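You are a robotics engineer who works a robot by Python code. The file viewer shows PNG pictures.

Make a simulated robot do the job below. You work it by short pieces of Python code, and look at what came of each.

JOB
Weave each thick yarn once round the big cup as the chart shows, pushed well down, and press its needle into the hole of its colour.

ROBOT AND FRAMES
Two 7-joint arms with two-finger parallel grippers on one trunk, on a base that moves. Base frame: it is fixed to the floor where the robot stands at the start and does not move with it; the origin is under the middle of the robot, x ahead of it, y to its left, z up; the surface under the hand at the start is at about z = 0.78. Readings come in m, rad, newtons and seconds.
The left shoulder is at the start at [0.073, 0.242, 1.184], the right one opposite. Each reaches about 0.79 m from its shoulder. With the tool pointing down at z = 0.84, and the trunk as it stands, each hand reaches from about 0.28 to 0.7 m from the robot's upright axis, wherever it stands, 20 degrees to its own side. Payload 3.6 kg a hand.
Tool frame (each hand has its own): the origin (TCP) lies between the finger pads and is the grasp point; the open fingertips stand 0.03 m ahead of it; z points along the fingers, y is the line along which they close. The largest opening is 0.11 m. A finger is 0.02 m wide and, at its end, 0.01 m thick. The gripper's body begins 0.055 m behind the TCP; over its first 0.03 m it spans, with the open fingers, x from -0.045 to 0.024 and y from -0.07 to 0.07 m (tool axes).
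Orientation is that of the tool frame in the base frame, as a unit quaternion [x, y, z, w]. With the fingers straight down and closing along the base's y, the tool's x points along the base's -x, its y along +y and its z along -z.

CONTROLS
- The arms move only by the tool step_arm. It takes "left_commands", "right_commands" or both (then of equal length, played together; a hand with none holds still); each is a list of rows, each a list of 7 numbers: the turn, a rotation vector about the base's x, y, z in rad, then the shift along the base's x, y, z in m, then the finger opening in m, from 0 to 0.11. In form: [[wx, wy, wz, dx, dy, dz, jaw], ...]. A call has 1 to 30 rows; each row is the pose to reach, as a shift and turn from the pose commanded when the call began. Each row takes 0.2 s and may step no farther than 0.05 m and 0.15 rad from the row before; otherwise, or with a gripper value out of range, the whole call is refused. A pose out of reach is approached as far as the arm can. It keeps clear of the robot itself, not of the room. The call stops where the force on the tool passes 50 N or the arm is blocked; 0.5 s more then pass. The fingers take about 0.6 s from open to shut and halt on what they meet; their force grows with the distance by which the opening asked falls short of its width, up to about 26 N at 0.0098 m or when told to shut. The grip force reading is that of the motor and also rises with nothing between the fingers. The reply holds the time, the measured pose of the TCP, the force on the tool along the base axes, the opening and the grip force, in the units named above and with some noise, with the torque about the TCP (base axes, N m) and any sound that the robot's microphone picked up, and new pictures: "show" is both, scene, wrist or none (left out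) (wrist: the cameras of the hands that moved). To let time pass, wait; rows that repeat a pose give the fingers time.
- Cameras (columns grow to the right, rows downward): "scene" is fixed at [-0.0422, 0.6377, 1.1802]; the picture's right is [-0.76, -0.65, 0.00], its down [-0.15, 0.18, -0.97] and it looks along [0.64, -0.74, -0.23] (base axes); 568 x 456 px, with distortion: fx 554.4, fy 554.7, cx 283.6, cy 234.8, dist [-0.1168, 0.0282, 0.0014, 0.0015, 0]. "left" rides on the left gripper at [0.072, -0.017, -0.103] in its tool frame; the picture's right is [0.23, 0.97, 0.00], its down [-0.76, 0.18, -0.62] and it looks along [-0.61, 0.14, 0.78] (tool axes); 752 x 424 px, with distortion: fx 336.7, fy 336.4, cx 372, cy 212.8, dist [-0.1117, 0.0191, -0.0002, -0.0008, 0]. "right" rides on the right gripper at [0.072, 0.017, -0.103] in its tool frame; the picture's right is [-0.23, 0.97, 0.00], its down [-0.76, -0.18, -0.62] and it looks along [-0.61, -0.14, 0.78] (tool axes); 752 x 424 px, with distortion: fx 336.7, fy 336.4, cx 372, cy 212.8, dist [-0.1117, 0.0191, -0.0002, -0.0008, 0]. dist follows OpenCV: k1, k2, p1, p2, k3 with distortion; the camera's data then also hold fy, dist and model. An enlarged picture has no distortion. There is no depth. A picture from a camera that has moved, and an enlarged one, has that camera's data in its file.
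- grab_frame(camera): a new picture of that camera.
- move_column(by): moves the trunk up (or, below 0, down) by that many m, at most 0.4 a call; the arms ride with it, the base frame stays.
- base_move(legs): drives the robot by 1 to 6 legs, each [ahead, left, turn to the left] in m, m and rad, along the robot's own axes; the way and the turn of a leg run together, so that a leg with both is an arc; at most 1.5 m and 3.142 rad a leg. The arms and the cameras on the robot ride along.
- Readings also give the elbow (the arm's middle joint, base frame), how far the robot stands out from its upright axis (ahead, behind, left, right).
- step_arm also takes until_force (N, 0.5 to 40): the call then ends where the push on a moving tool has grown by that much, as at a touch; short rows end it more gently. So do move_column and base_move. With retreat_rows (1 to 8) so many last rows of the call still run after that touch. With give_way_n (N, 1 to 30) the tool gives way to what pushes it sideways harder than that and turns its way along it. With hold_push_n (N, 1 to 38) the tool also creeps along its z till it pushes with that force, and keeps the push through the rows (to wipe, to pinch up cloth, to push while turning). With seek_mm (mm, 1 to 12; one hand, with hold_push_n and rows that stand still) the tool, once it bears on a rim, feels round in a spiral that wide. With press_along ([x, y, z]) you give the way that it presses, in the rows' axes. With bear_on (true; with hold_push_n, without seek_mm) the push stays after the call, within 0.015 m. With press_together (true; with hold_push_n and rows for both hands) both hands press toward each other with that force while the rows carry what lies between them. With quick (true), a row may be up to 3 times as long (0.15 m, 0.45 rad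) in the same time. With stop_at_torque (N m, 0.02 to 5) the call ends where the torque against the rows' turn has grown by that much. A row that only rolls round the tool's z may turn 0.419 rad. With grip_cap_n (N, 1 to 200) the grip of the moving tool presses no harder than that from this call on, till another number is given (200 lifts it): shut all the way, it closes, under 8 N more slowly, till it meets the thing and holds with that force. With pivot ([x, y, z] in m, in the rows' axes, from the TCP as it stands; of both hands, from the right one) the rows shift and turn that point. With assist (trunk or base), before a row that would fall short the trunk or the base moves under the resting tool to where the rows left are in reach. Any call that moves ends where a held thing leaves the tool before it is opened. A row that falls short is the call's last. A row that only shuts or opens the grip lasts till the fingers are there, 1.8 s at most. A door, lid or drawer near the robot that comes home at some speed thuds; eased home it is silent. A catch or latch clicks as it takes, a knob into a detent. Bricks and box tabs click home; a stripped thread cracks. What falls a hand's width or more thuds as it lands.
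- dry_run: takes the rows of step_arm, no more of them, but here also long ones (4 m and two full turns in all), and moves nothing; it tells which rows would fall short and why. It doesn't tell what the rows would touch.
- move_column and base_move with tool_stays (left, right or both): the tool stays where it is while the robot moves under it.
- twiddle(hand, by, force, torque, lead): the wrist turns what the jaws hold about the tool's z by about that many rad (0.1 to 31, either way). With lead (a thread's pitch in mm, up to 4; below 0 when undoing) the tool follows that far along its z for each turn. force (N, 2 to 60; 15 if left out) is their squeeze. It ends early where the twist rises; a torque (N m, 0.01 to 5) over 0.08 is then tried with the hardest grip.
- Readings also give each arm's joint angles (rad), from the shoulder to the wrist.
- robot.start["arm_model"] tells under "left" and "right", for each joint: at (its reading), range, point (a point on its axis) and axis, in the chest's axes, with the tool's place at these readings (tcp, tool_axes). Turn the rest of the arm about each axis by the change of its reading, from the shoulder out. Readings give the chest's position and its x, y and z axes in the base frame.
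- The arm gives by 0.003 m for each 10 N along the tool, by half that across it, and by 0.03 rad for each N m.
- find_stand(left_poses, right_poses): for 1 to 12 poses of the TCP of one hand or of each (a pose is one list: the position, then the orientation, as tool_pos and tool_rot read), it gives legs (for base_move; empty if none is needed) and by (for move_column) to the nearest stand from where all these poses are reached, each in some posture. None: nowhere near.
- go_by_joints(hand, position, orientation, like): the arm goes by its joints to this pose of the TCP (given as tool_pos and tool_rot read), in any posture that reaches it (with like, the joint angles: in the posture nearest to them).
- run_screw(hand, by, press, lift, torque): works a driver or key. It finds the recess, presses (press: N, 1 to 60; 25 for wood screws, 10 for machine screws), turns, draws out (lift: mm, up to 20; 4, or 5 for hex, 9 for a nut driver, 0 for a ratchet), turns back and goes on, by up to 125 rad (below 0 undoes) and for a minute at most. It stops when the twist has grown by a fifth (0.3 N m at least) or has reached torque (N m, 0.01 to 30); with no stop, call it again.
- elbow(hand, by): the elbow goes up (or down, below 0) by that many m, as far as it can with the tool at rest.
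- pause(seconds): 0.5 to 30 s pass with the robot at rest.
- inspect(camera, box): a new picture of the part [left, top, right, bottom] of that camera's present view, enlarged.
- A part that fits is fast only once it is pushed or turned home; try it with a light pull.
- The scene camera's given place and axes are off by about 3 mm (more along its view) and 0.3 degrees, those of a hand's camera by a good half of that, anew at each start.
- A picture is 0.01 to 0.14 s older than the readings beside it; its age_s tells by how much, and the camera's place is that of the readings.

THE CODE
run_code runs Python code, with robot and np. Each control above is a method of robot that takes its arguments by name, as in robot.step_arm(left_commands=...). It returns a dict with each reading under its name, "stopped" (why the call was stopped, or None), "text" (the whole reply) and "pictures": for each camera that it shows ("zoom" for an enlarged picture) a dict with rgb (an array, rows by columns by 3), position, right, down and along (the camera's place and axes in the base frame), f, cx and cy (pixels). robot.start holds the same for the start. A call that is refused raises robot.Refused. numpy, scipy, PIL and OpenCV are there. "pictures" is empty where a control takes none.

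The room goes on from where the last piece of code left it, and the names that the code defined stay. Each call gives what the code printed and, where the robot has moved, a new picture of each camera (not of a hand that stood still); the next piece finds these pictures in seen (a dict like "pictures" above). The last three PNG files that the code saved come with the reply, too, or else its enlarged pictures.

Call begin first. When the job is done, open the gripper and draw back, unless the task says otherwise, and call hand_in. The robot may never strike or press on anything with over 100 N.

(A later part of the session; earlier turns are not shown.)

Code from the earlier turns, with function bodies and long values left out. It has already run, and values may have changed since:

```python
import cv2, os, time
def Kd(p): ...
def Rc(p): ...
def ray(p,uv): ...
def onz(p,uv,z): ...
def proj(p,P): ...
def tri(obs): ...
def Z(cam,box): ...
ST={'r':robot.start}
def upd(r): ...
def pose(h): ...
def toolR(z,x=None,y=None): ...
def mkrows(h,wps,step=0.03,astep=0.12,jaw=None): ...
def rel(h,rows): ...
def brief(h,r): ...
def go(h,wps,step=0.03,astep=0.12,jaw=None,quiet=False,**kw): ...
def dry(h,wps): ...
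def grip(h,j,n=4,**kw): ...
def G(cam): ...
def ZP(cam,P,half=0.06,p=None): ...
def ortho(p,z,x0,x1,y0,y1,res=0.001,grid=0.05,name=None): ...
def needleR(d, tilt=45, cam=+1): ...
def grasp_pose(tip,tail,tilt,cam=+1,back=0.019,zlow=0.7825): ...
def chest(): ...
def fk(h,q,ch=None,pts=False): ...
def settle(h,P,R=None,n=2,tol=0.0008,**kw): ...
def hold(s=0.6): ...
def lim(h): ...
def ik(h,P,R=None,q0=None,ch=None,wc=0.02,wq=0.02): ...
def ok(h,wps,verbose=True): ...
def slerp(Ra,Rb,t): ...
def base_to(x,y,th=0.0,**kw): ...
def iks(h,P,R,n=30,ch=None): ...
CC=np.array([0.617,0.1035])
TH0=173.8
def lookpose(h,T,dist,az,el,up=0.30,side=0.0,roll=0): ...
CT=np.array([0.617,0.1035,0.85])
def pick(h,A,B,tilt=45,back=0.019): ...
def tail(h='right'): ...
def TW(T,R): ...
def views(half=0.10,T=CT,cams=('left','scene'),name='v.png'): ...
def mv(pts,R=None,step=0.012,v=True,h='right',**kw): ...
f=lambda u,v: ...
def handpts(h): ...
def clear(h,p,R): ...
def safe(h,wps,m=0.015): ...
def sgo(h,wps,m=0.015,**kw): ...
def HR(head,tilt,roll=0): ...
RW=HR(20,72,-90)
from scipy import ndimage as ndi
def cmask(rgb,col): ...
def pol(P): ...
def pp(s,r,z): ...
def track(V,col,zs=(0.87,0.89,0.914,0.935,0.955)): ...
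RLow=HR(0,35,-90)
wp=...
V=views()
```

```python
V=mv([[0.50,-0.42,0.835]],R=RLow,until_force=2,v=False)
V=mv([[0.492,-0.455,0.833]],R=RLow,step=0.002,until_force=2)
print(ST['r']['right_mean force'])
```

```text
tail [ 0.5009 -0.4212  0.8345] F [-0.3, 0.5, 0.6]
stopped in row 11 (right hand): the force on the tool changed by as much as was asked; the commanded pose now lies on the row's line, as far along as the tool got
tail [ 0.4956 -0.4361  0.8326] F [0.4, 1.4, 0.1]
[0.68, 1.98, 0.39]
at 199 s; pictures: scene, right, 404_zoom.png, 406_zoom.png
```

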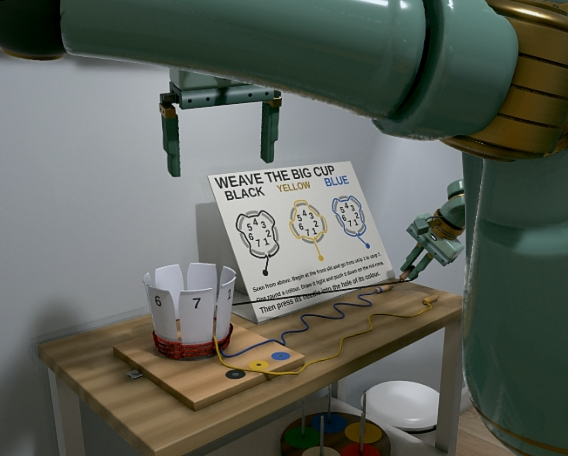

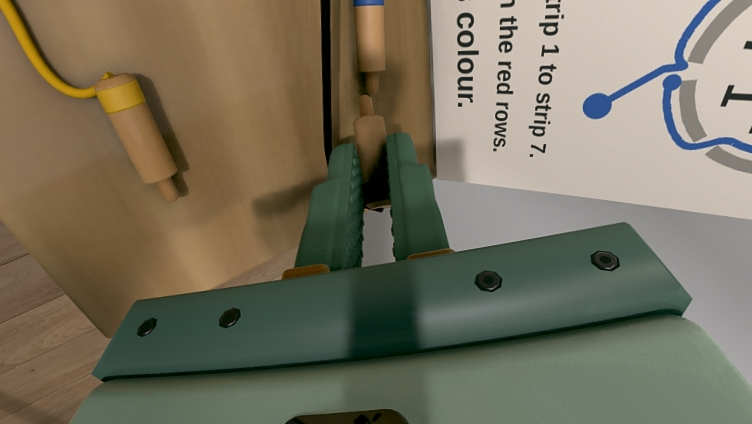

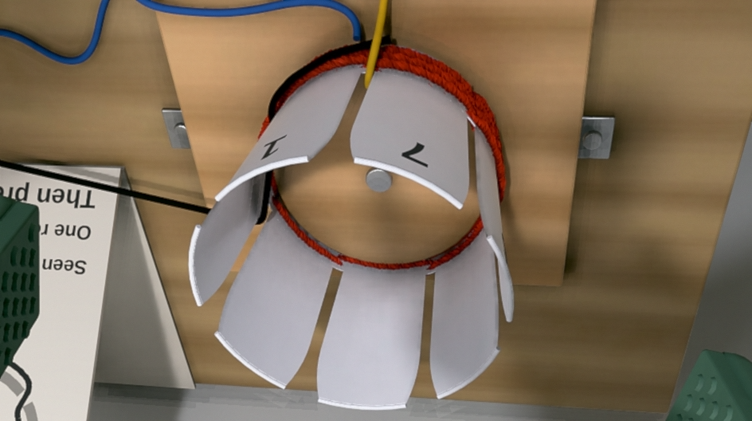

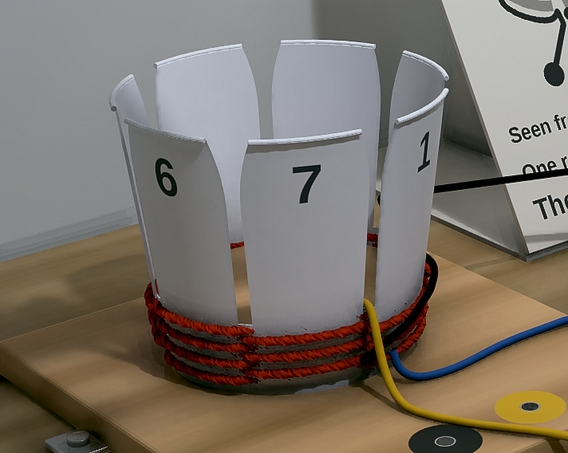

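```python
PL2,RL2=lookpose('left',CT,0.46,122,50);print(PL2)
sgo('left',[(PL2,RL2)]);hold(0.5)
RW=HR(20,55,-90)
wp=[TW([0.505,-0.40,0.85],RLow),TW([0.53,-0.35,0.98],RLow),TW([0.59,-0.26,1.12],slerp(RW,RLow,0.5)),TW([0.68,-0.14,1.22],RW),TW([0.75,-0.03,1.24],RW)]
sgo('right',wp,step=0.015,astep=0.08);hold(0.8)
V=views()
```

```text
[0.5206 0.2725 1.1265]
left t 201.1 pos [0.5215 0.2739 1.128 ] F [-0.4, -0.3, 0.2] open 0.11 grip 0.1 stop: None
right t 211.6 pos [ 0.7361 -0.015   1.2458] F [-0.2, -0.1, -0.4] open 0.0125 grip 26.5 stop: None
at 212 s; pictures: scene, right, left, 416_zoom.png, 418_zoom.png
```

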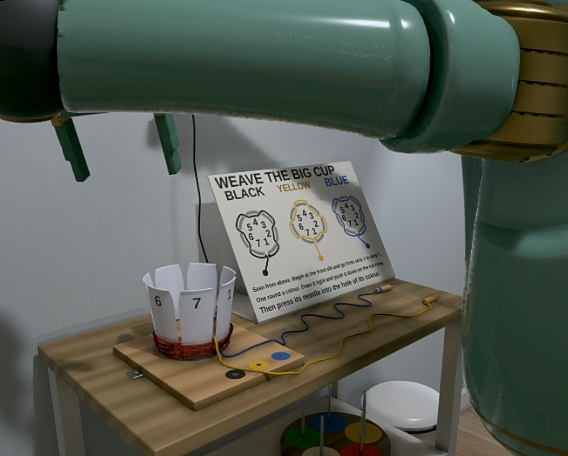

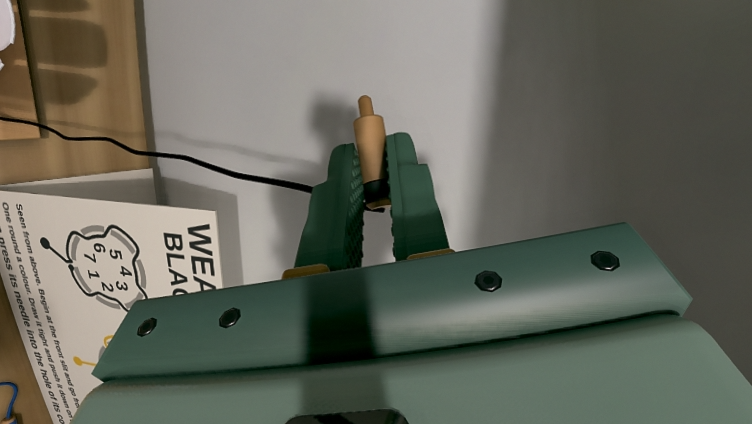

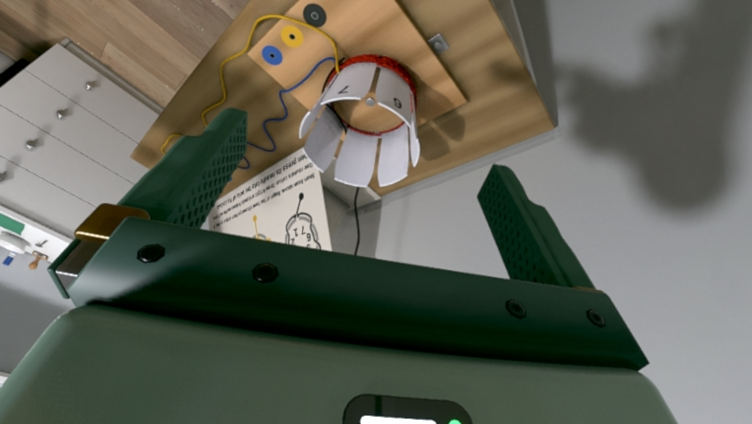

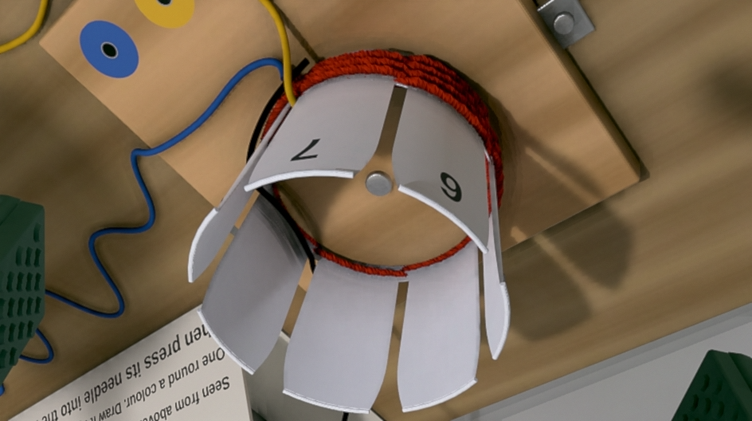

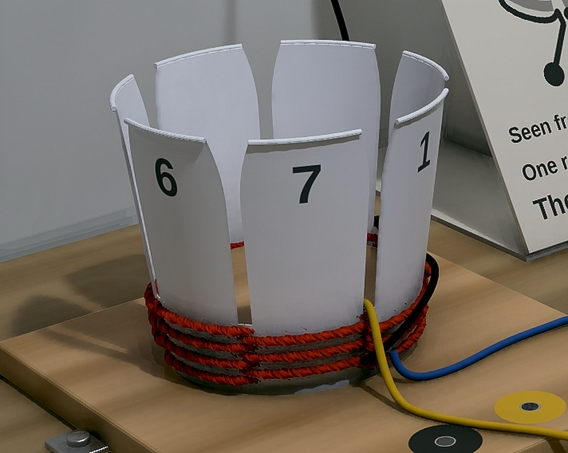

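```python
V=mv([[0.75,0.05,1.26],[0.71,0.11,1.27]],until_force=3)
```

```text
TOO NEAR {'cupboard': 0.012}
Traceback (most recent call last):
  File "code47", line 2, in <module>
    V=mv([[0.75,0.05,1.26],[0.71,0.11,1.27]],until_force=3)
  File "code30", line 4, in mv
    r=sgo(h,[TW(p,R) for p in pts],step=step,astep=0.08,quiet=True,**kw)
  File "code36", line 22, in sgo
    if not safe(h,wps,m): raise RuntimeError('too near')
                          ^^^^^^^^^^^^^^^^^^^^^^^^^^^^^^
RuntimeError: too near
at 212 s; pictures: none, as the robot has not moved
```

```python
RW=HR(25,68,-90)
V=mv([[0.745,0.0,1.245],[0.745,0.05,1.26],[0.71,0.11,1.27]],until_force=3)
print(ST['r']['right_joint angles'],ST['r']['right_elbow'])
```

```text
tail [0.7108 0.1083 1.2703] F [0.6, 0.0, -0.6]
[2.061, -0.054, -1.611, 1.084, -2.424, 1.0, -0.803] [0.3889, -0.2036, 1.3034]
at 220 s; pictures: scene, right, 424_zoom.png, 426_zoom.png
```

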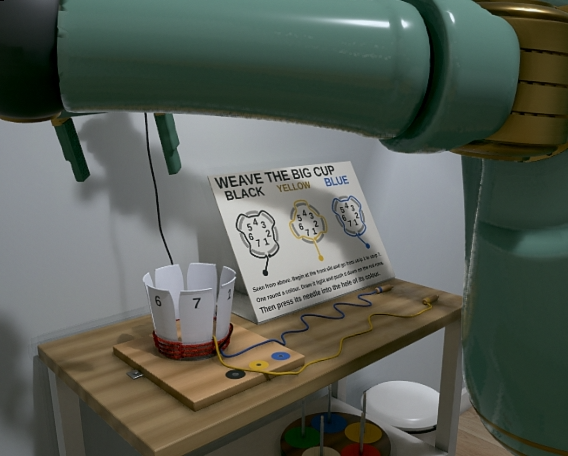

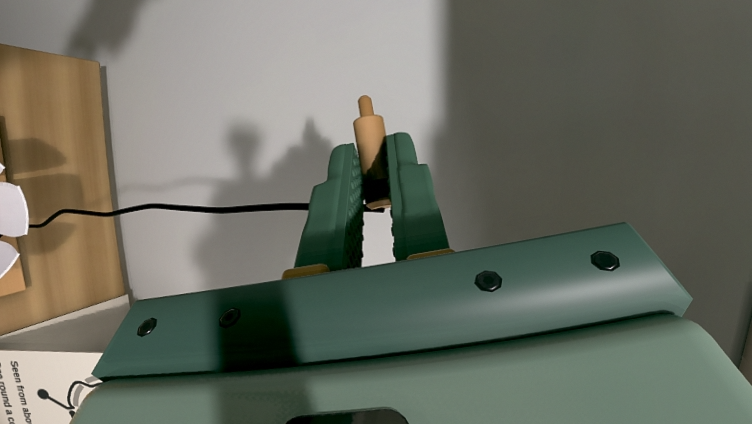

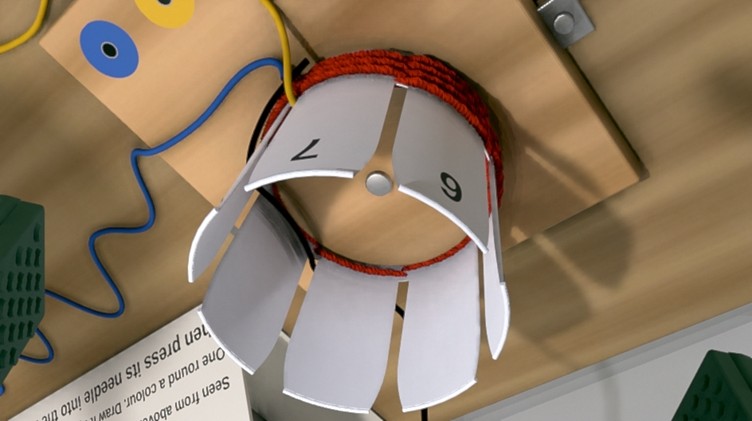

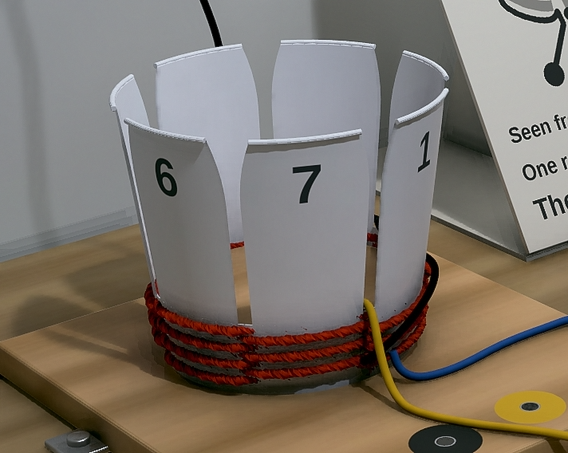

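```python
V=mv([[0.68,0.06,1.28],[0.63,0.07,1.28]],until_force=3)
```

```text
tail [0.628  0.0705 1.281 ] F [0.0, 0.0, 0.0]
at 225 s; pictures: scene, right, 432_zoom.png, 434_zoom.png
```

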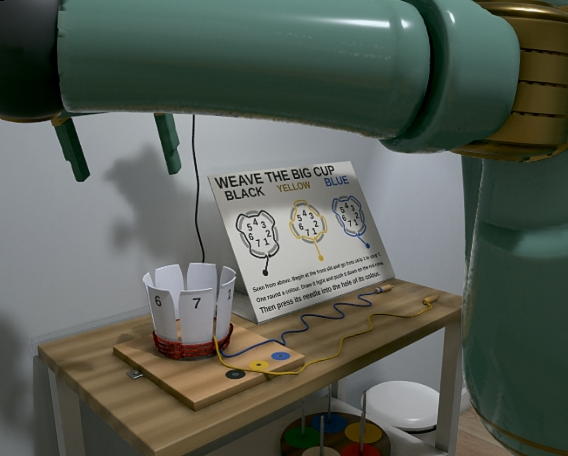

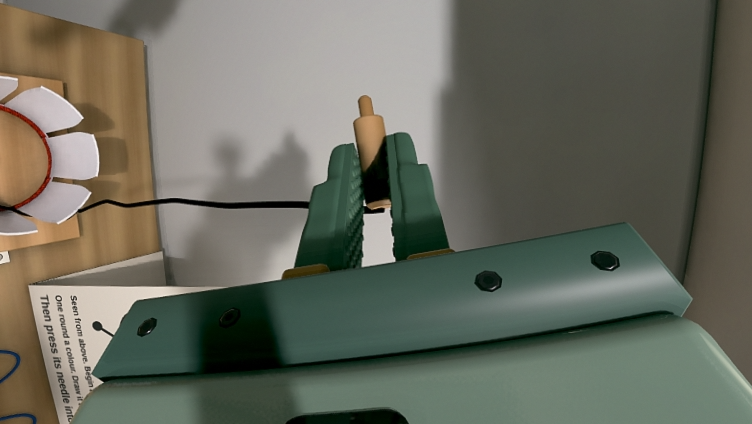

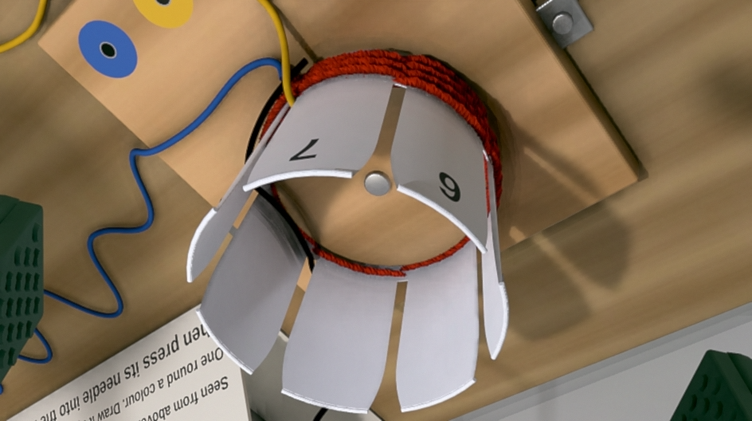

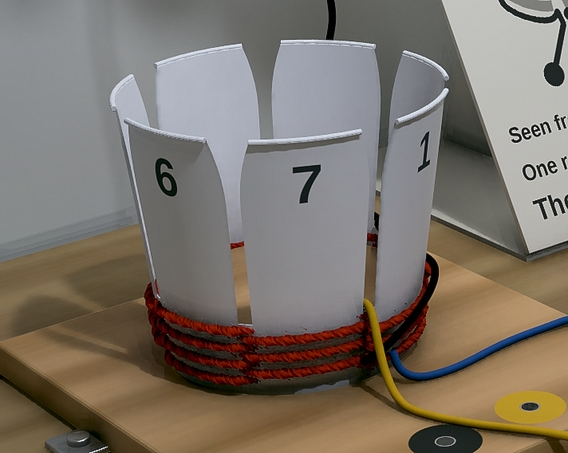

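```python
V=mv([[0.68,0.075,1.275],[0.675,0.11,1.275]],until_force=3)
```

```text
tail [0.6746 0.1101 1.2741] F [0.2, 0.2, 0.1]
at 230 s; pictures: scene, right, 440_zoom.png, 442_zoom.png
```

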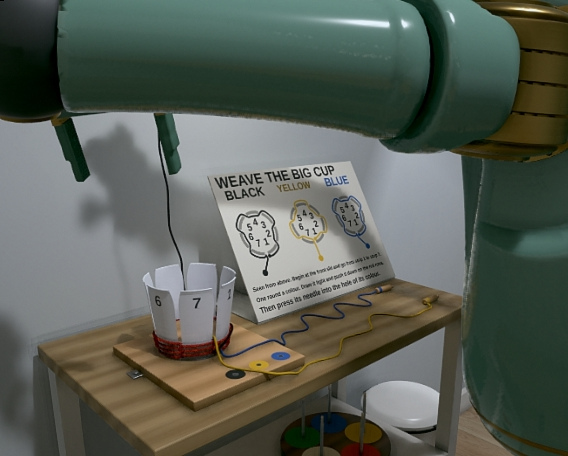

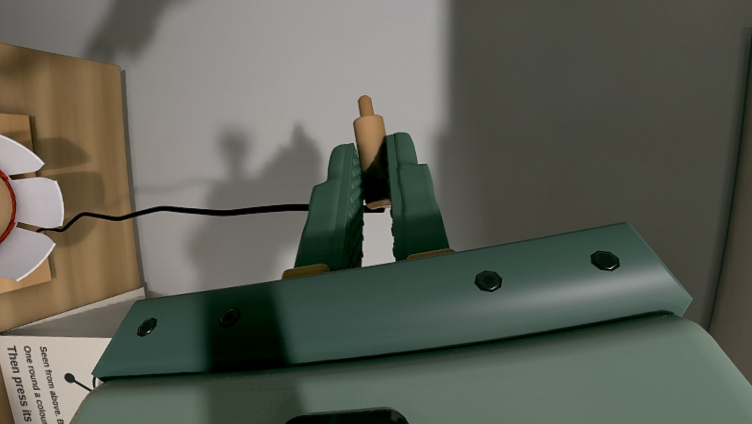

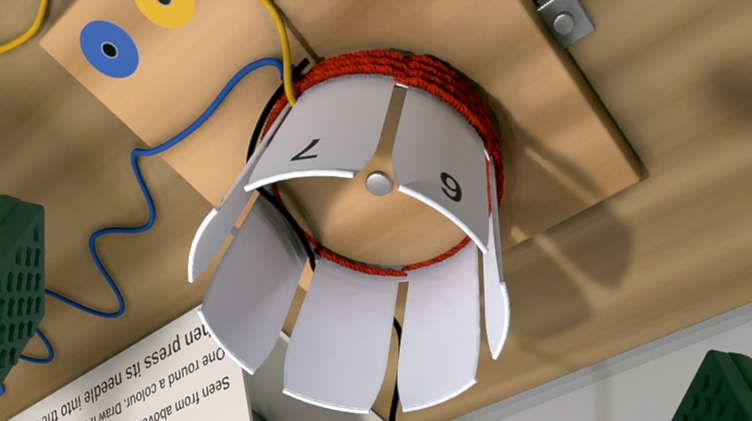

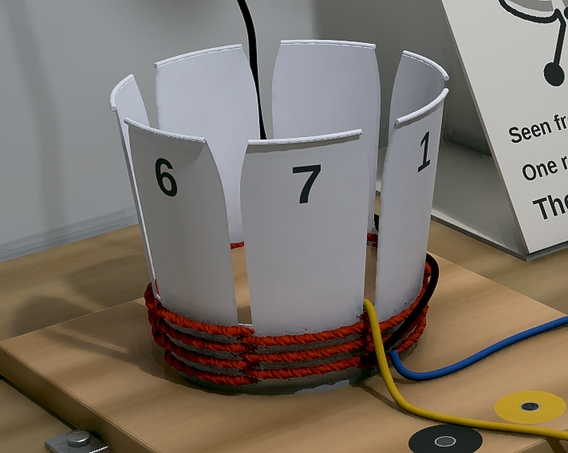

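```python
V=mv([[0.62,0.13,1.275],[0.59,0.155,1.255]],until_force=3)
```

```text
tail [0.5898 0.1556 1.2554] F [0.3, 0.8, -0.4]
at 236 s; pictures: scene, right, 448_zoom.png, 450_zoom.png
```

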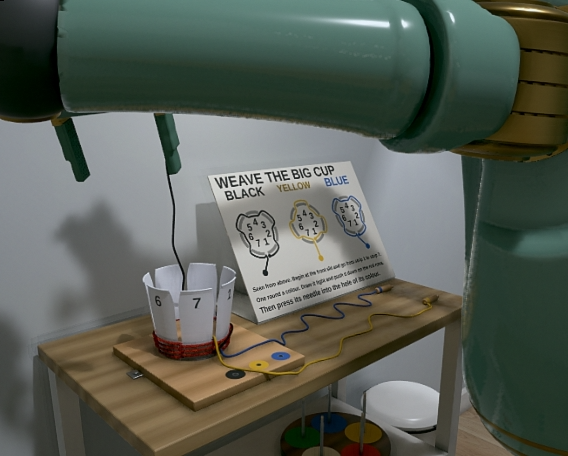

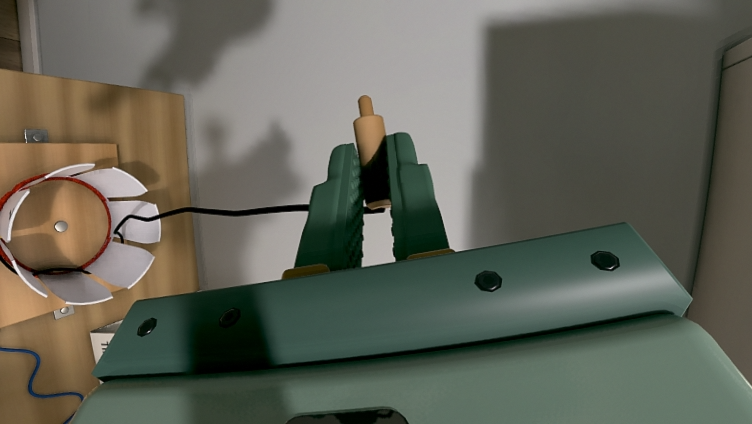

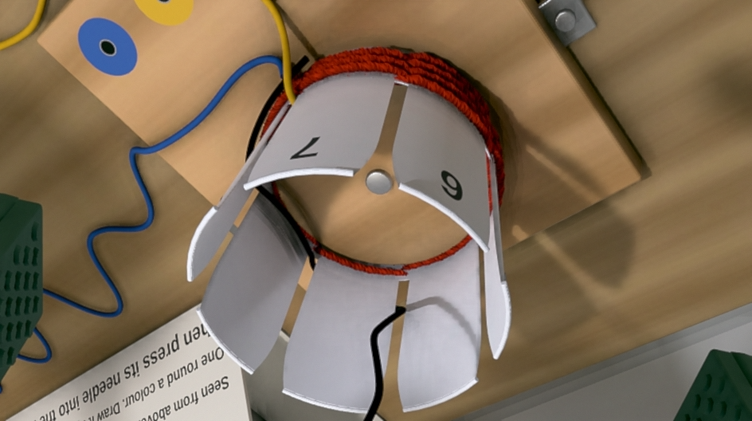

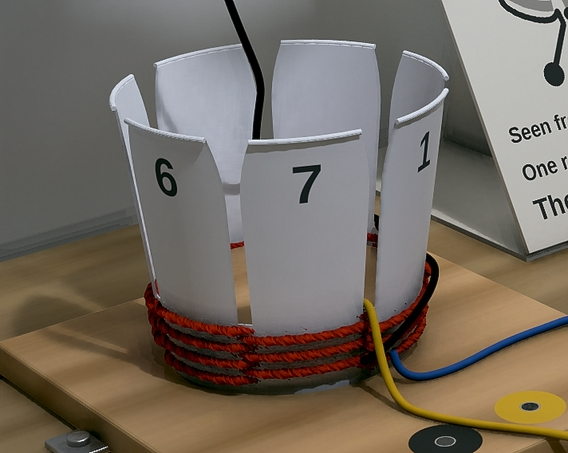

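```python
V=mv([[0.63,0.17,1.235],[0.69,0.175,1.225]],until_force=3)
```

```text
tail [0.6925 0.1739 1.2245] F [0.0, -0.7, 0.0]
at 241 s; pictures: scene, right, 456_zoom.png, 458_zoom.png
```

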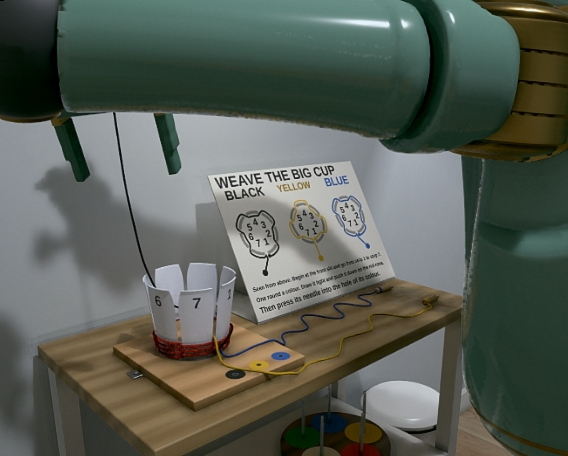

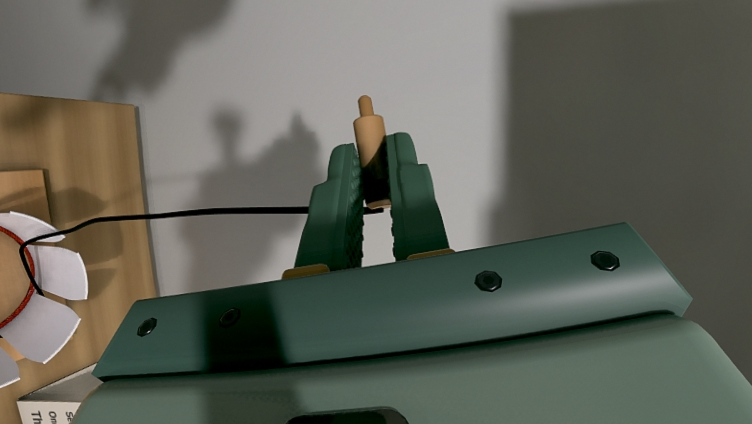

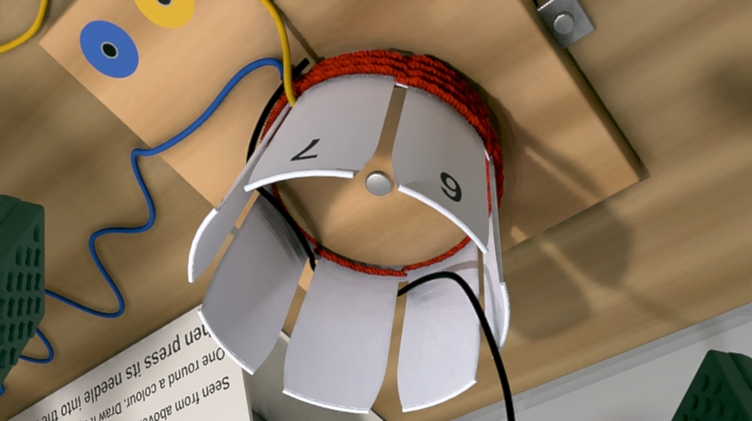

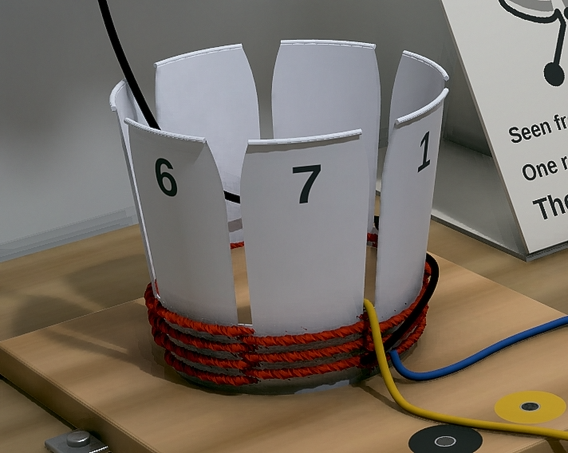

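```python
V=mv([[0.72,0.14,1.225],[0.775,0.16,1.21]],until_force=3)
```

```text
right hand would fall short: row 2 (row 2: joint 2 at its end (1 is at the shoulder); short by 0.013 m and 0.0 rad; no clear posture reaches the last pose from here; it does with the base 0.1 m ahead and 0.0 to the left; with assist the robot looks for a place from which the rows are in reach)
Traceback (most recent call last):
  File "code53", line 2, in <module>
    V=mv([[0.72,0.14,1.225],[0.775,0.16,1.21]],until_force=3)
  File "code30", line 4, in mv
    r=sgo(h,[TW(p,R) for p in pts],step=step,astep=0.08,quiet=True,**kw)
  File "code36", line 23, in sgo
    if not ok(h,wps): raise RuntimeError('not in reach')
                      ^^^^^^^^^^^^^^^^^^^^^^^^^^^^^^^^^^
RuntimeError: not in reach
at 241 s; pictures: scene
```

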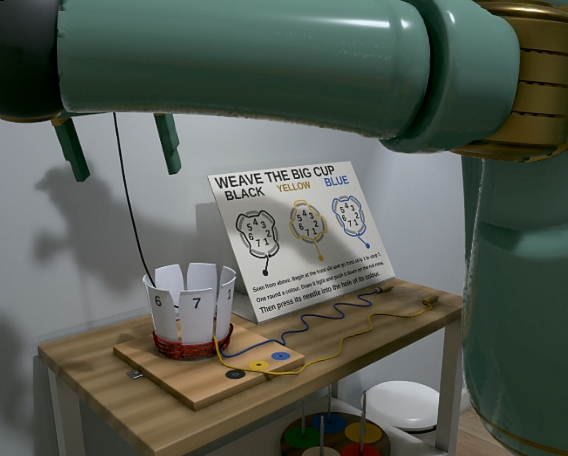

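```python
base_to(0.09,0.15,tool_stays='both')
print(ST['r']['stands out'],ST['r']['left_elbow'],ST['r']['right_elbow'],ST['r']['left_joint angles'],ST['r']['right_joint angles'],tail())
V=mv([[0.72,0.14,1.225],[0.775,0.16,1.21]],until_force=3)
```

```text
base [0.0887, 0.1483, -0.006] None
[0.624, 0.306, 0.51, 0.371] [0.3933, 0.5959, 1.2415] [0.4393, -0.1667, 1.3083] [1.855, 0.791, -1.381, 2.016, 2.347, -1.756, 0.78] [2.091, 0.325, -1.7, 1.761, -2.688, 1.157, -0.49] [0.6922 0.1746 1.224 ]
tail [0.7756 0.1593 1.2102] F [0.1, 0.1, 0.4]
at 251 s; pictures: scene, right, 467_zoom.png, 469_zoom.png
```

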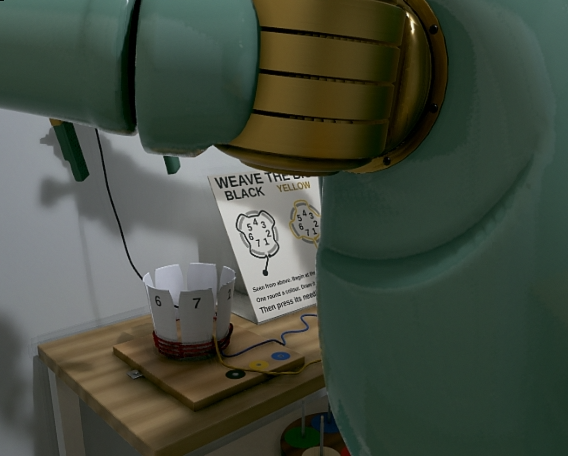

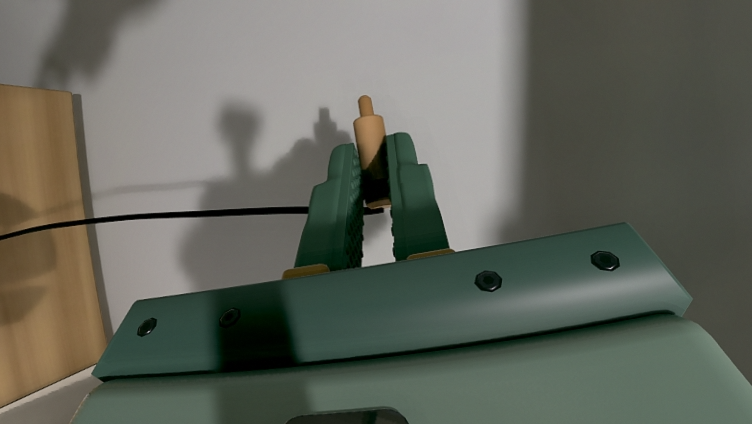

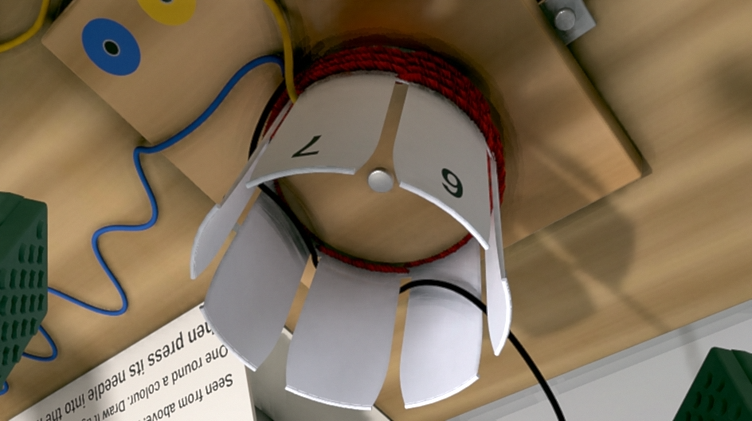

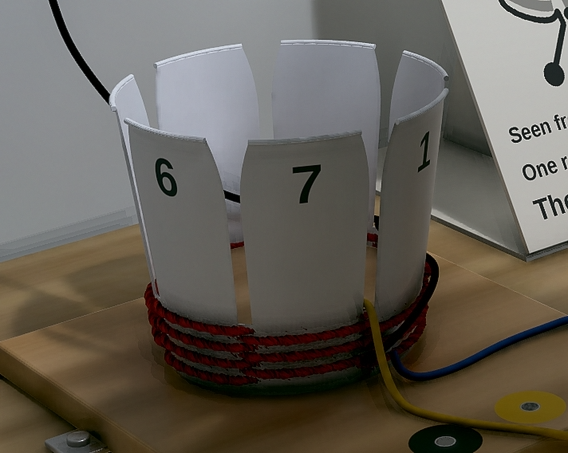

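```python
PL3,RL3=lookpose('left',CT,0.52,108,45);print(PL3)
sgo('left',[(PL3,RL3)]);hold(0.5)
RW=HR(25,52,-90)
V=mv([pp(4.3,0.17,1.17),pp(4.8,0.14,1.15),pp(5.3,0.10,1.15)],until_force=3)
```

```text
[0.544  0.3533 1.1509]
left t 252.0 pos [0.5428 0.3538 1.153 ] F [0.0, -0.5, -0.8] open 0.11 grip 0.0 stop: None
tail [0.6245 0.2032 1.1515] F [0.2, 1.2, -0.2]
at 262 s; pictures: scene, right, left, 478_zoom.png, 480_zoom.png
```

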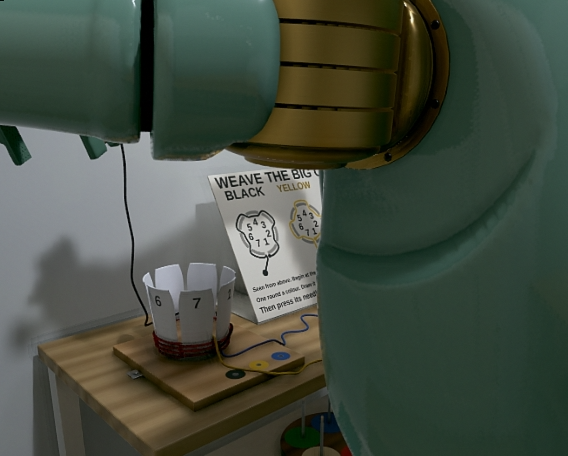

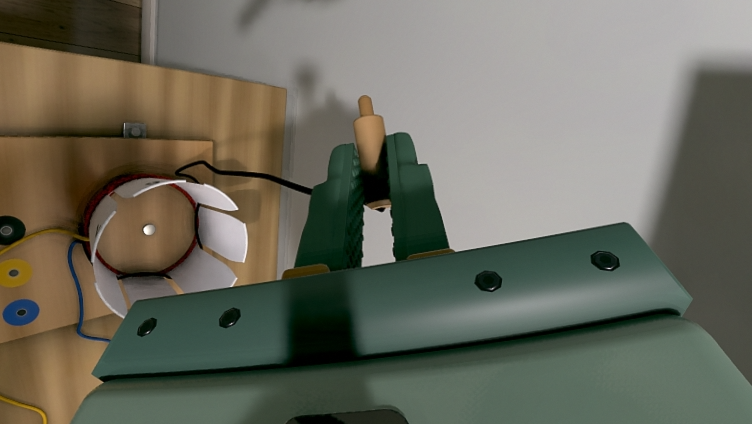

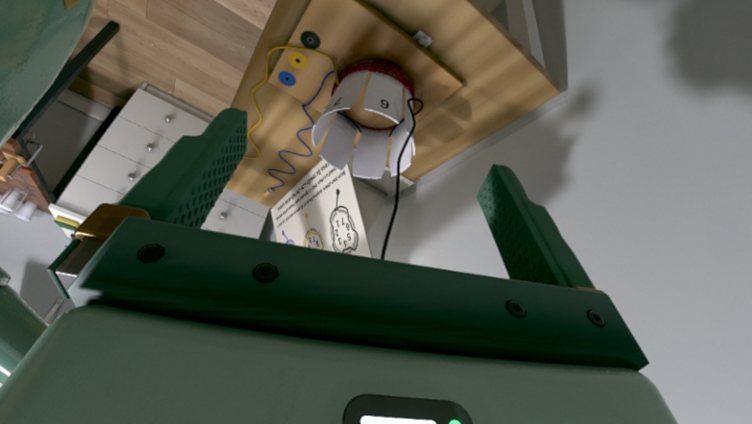

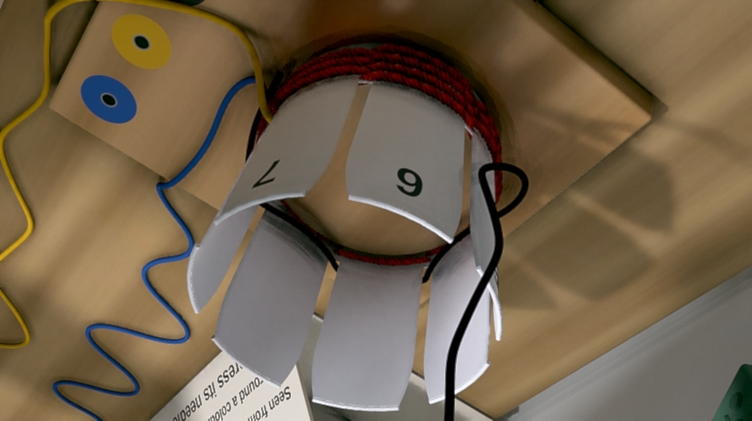

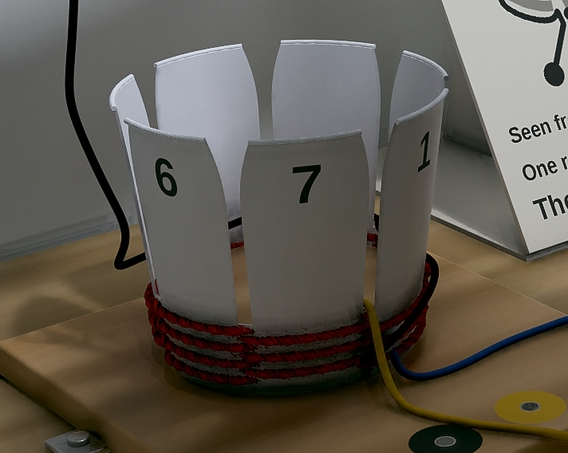

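```python
V['right']=Z('right',[40,100,330,320])
track(V,'blk',zs=(0.85,0.87,0.89,0.914,0.935))
```

```text
z0.850 (0.650,0.167 r0.071 s4.84) (0.666,0.155 r0.071 s4.53)
z0.870 
z0.890 (0.570,0.221 r0.126 s5.80) (0.573,0.219 r0.123 s5.78)
z0.914 
z0.935
at 262 s; pictures: 482_zoom.png
```

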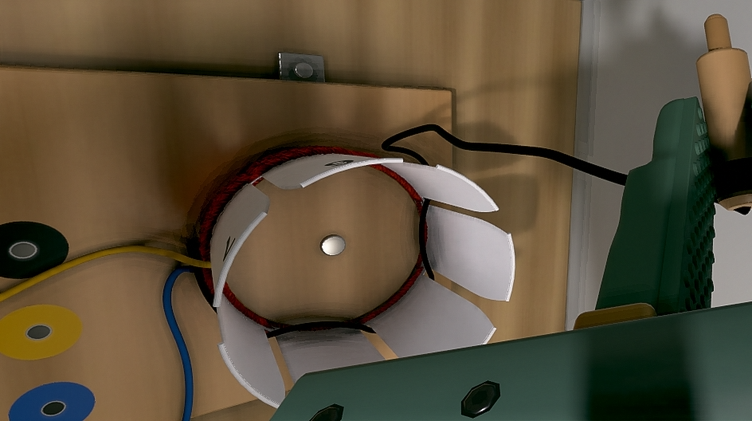

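```python
def rv():
    p=G('right');uv=proj(p,CT)[0];s=0.105*p['f']/((CT-p['position'])@p['along'])
    b=[max(0,uv[0]-1.5*s),max(0,uv[1]-s),min(752,uv[0]+1.5*s),min(424,uv[1]+s)]
    if b[2]-b[0]>20 and b[3]-b[1]>20: return Z('right',[int(x) for x in b])
V=mv([[0.615,0.155,1.165],[0.60,0.11,1.165]],until_force=3);rv();
```

```text
tail [0.598  0.1109 1.1632] F [-0.9, -0.1, 0.0]
at 267 s; pictures: scene, right, 487_zoom.png, 489_zoom.png, 491_zoom.png
```

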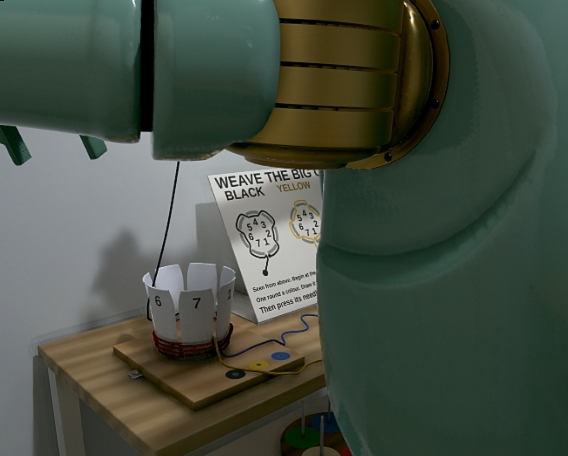

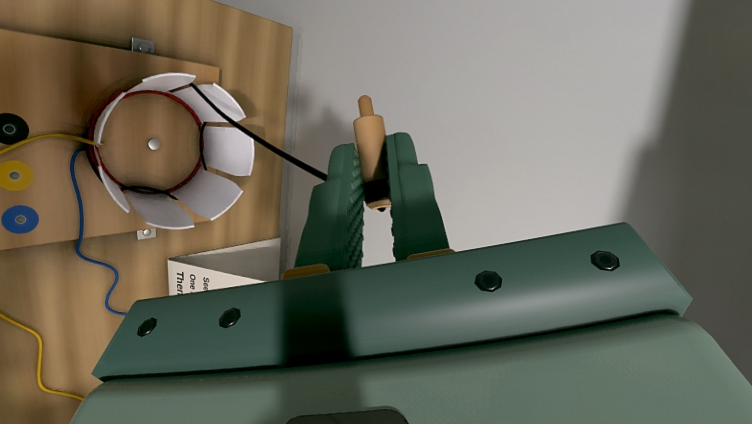

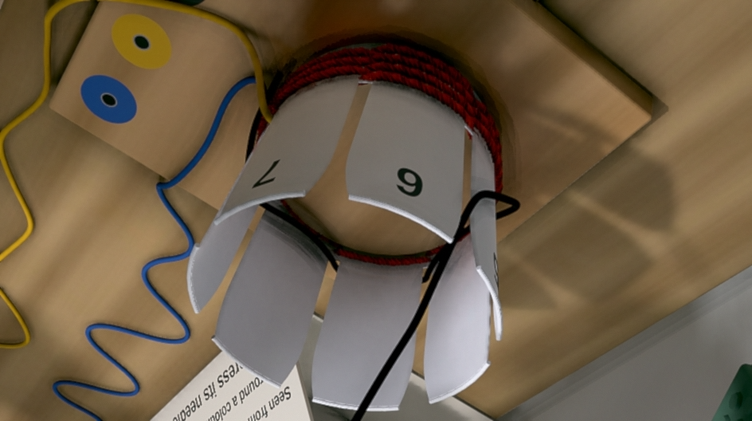

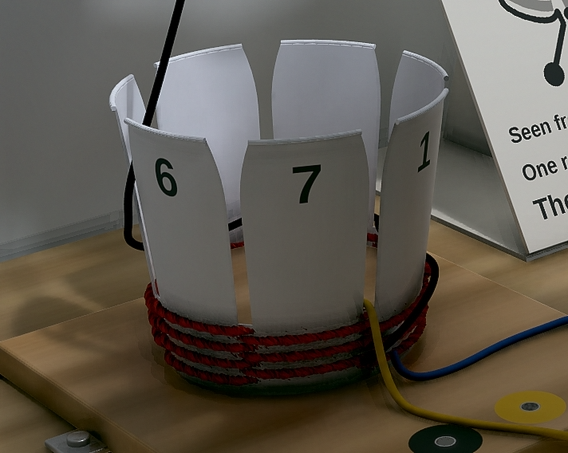

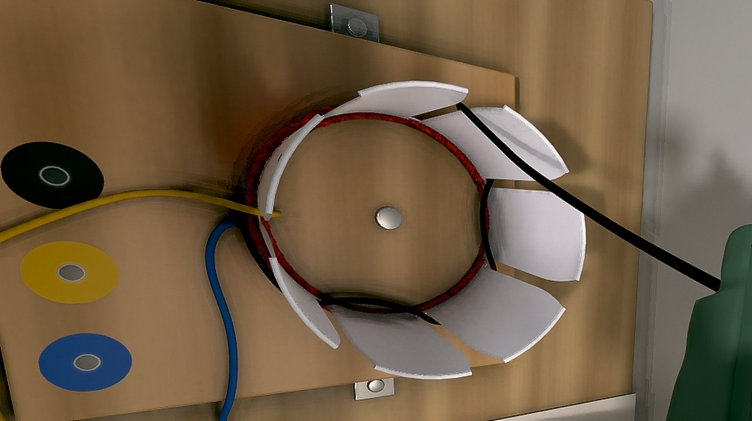

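```python
V=mv([[0.55,0.06,1.12],[0.52,0.07,1.08],[0.54,0.15,1.10]],until_force=3);rv();
```

```text
tail [0.5394 0.1503 1.102 ] F [0.0, 0.1, 0.6]
at 277 s; pictures: scene, right, 497_zoom.png, 499_zoom.png, 501_zoom.png
```

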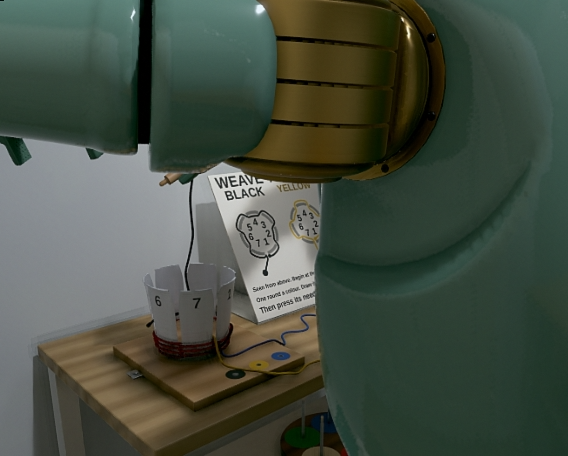

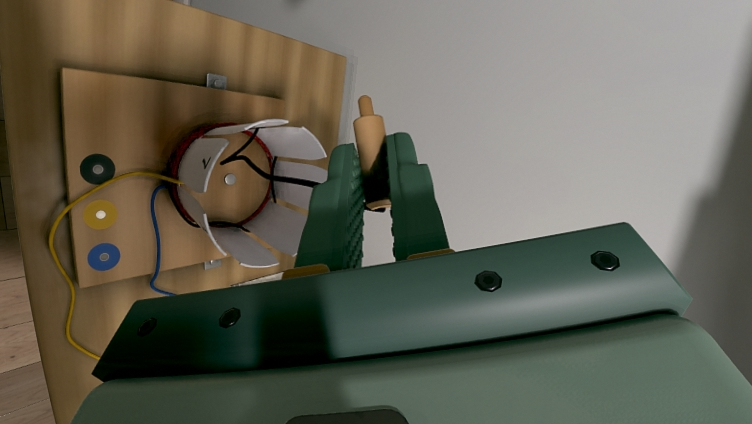

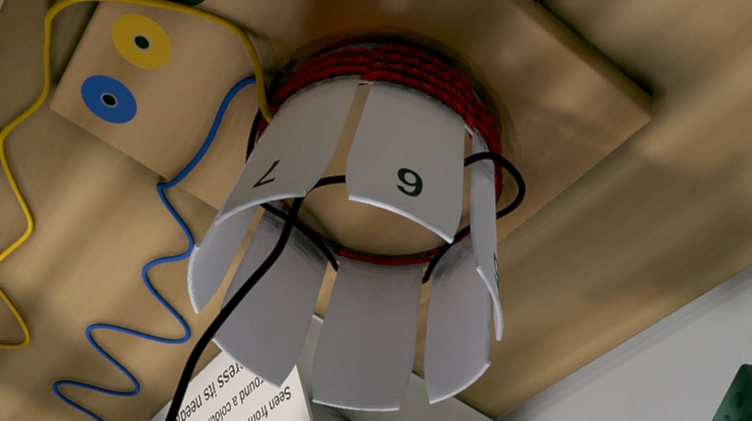

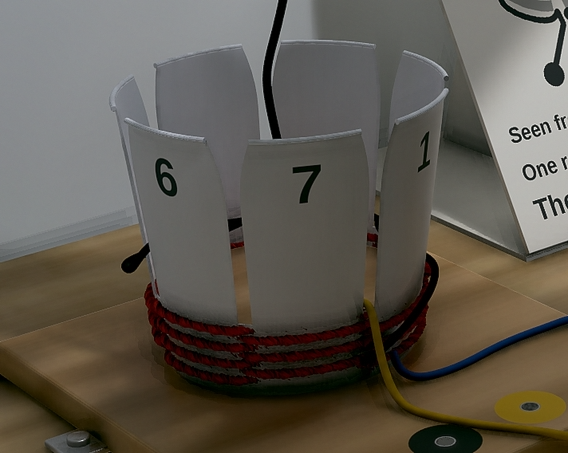

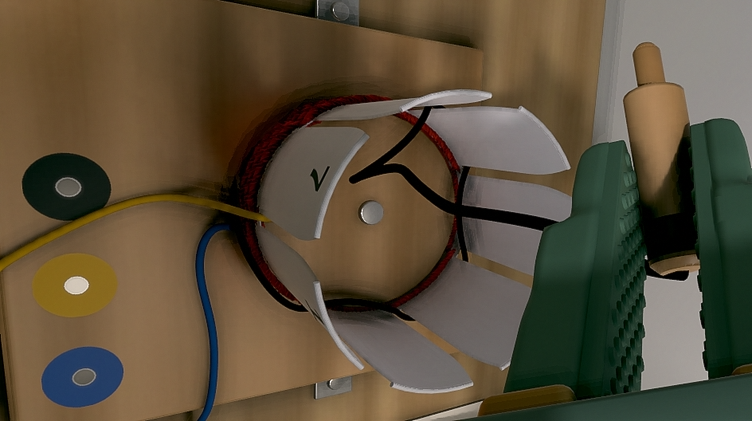

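```python
V=mv([[0.57,0.19,1.12],[0.54,0.225,1.10]],until_force=3);rv();
```

```text
tail [0.5399 0.2249 1.0979] F [0.0, 0.5, -0.2]
at 283 s; pictures: scene, right, 507_zoom.png, 509_zoom.png, 511_zoom.png
```

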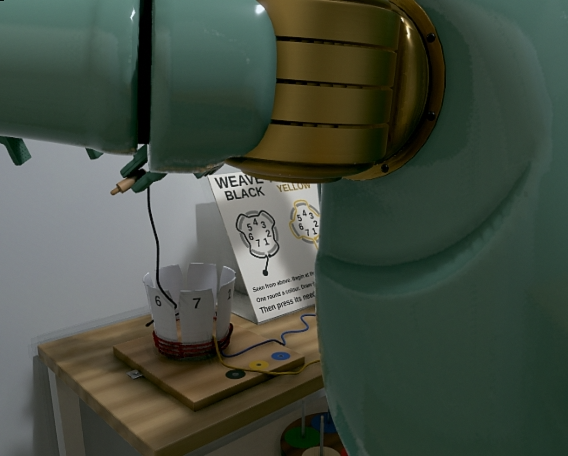

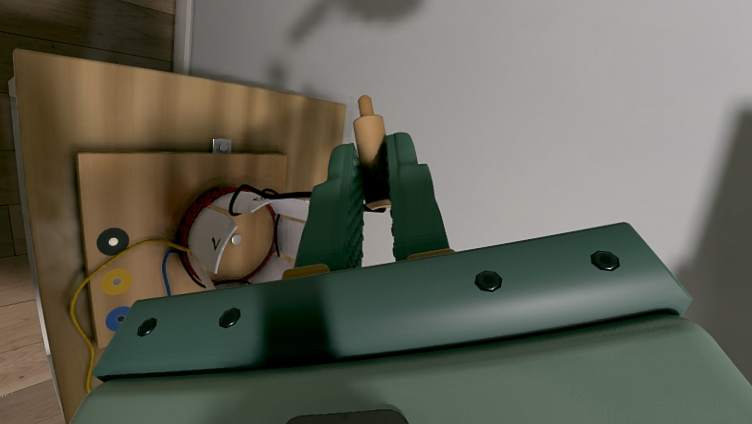

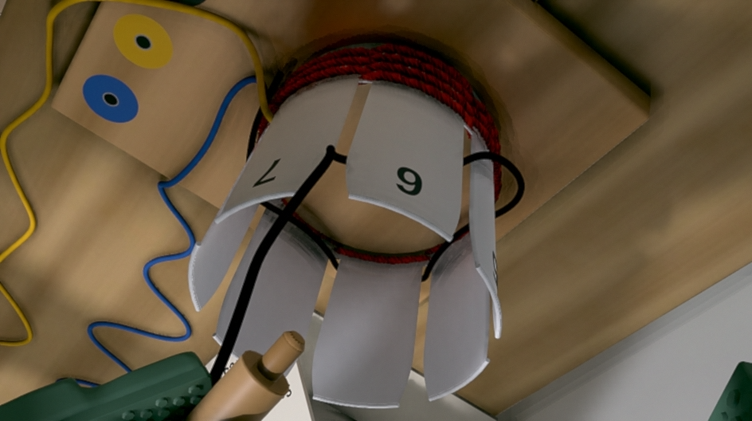

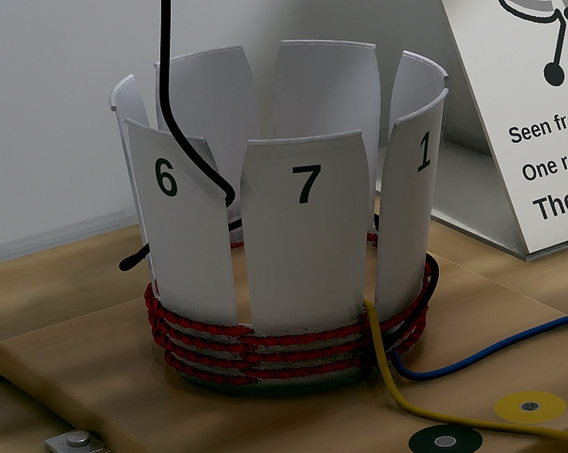

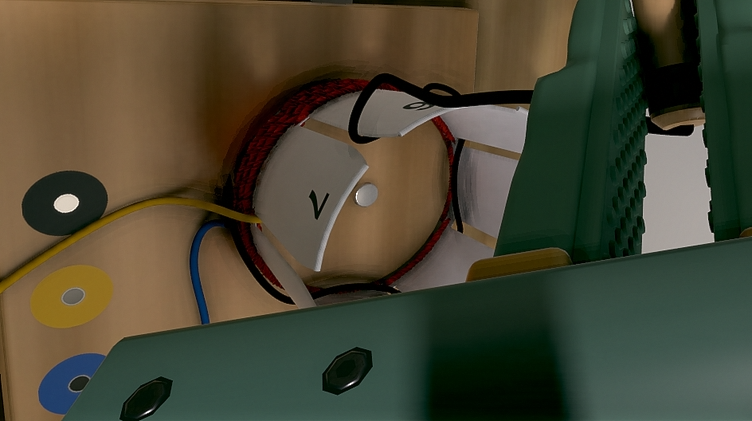

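```python
base_to(0.0,0.05,tool_stays='both')
RLow=HR(25,25,-90)
wp=[TW([0.47,0.20,1.06],slerp(RW,RLow,0.4)),TW([0.41,0.14,0.98],RLow),TW([0.375,0.09,0.89],RLow),TW([0.37,0.07,0.83],RLow)]
sgo('right',wp,step=0.012,astep=0.08,until_force=2.5);hold(0.8)
print(tail(),ST['r']['right_mean force'])
V=views()
```

```text
base [0.0023, 0.0538, -0.003] None
right t 301.9 pos [0.3598 0.083  0.837 ] F [-0.4, 0.1, -1.3] open 0.0125 grip 25.8 stop: None
[0.3708 0.0688 0.8274] [0.13, -0.22, -0.19]
at 303 s; pictures: scene, right, 519_zoom.png, 521_zoom.png
```

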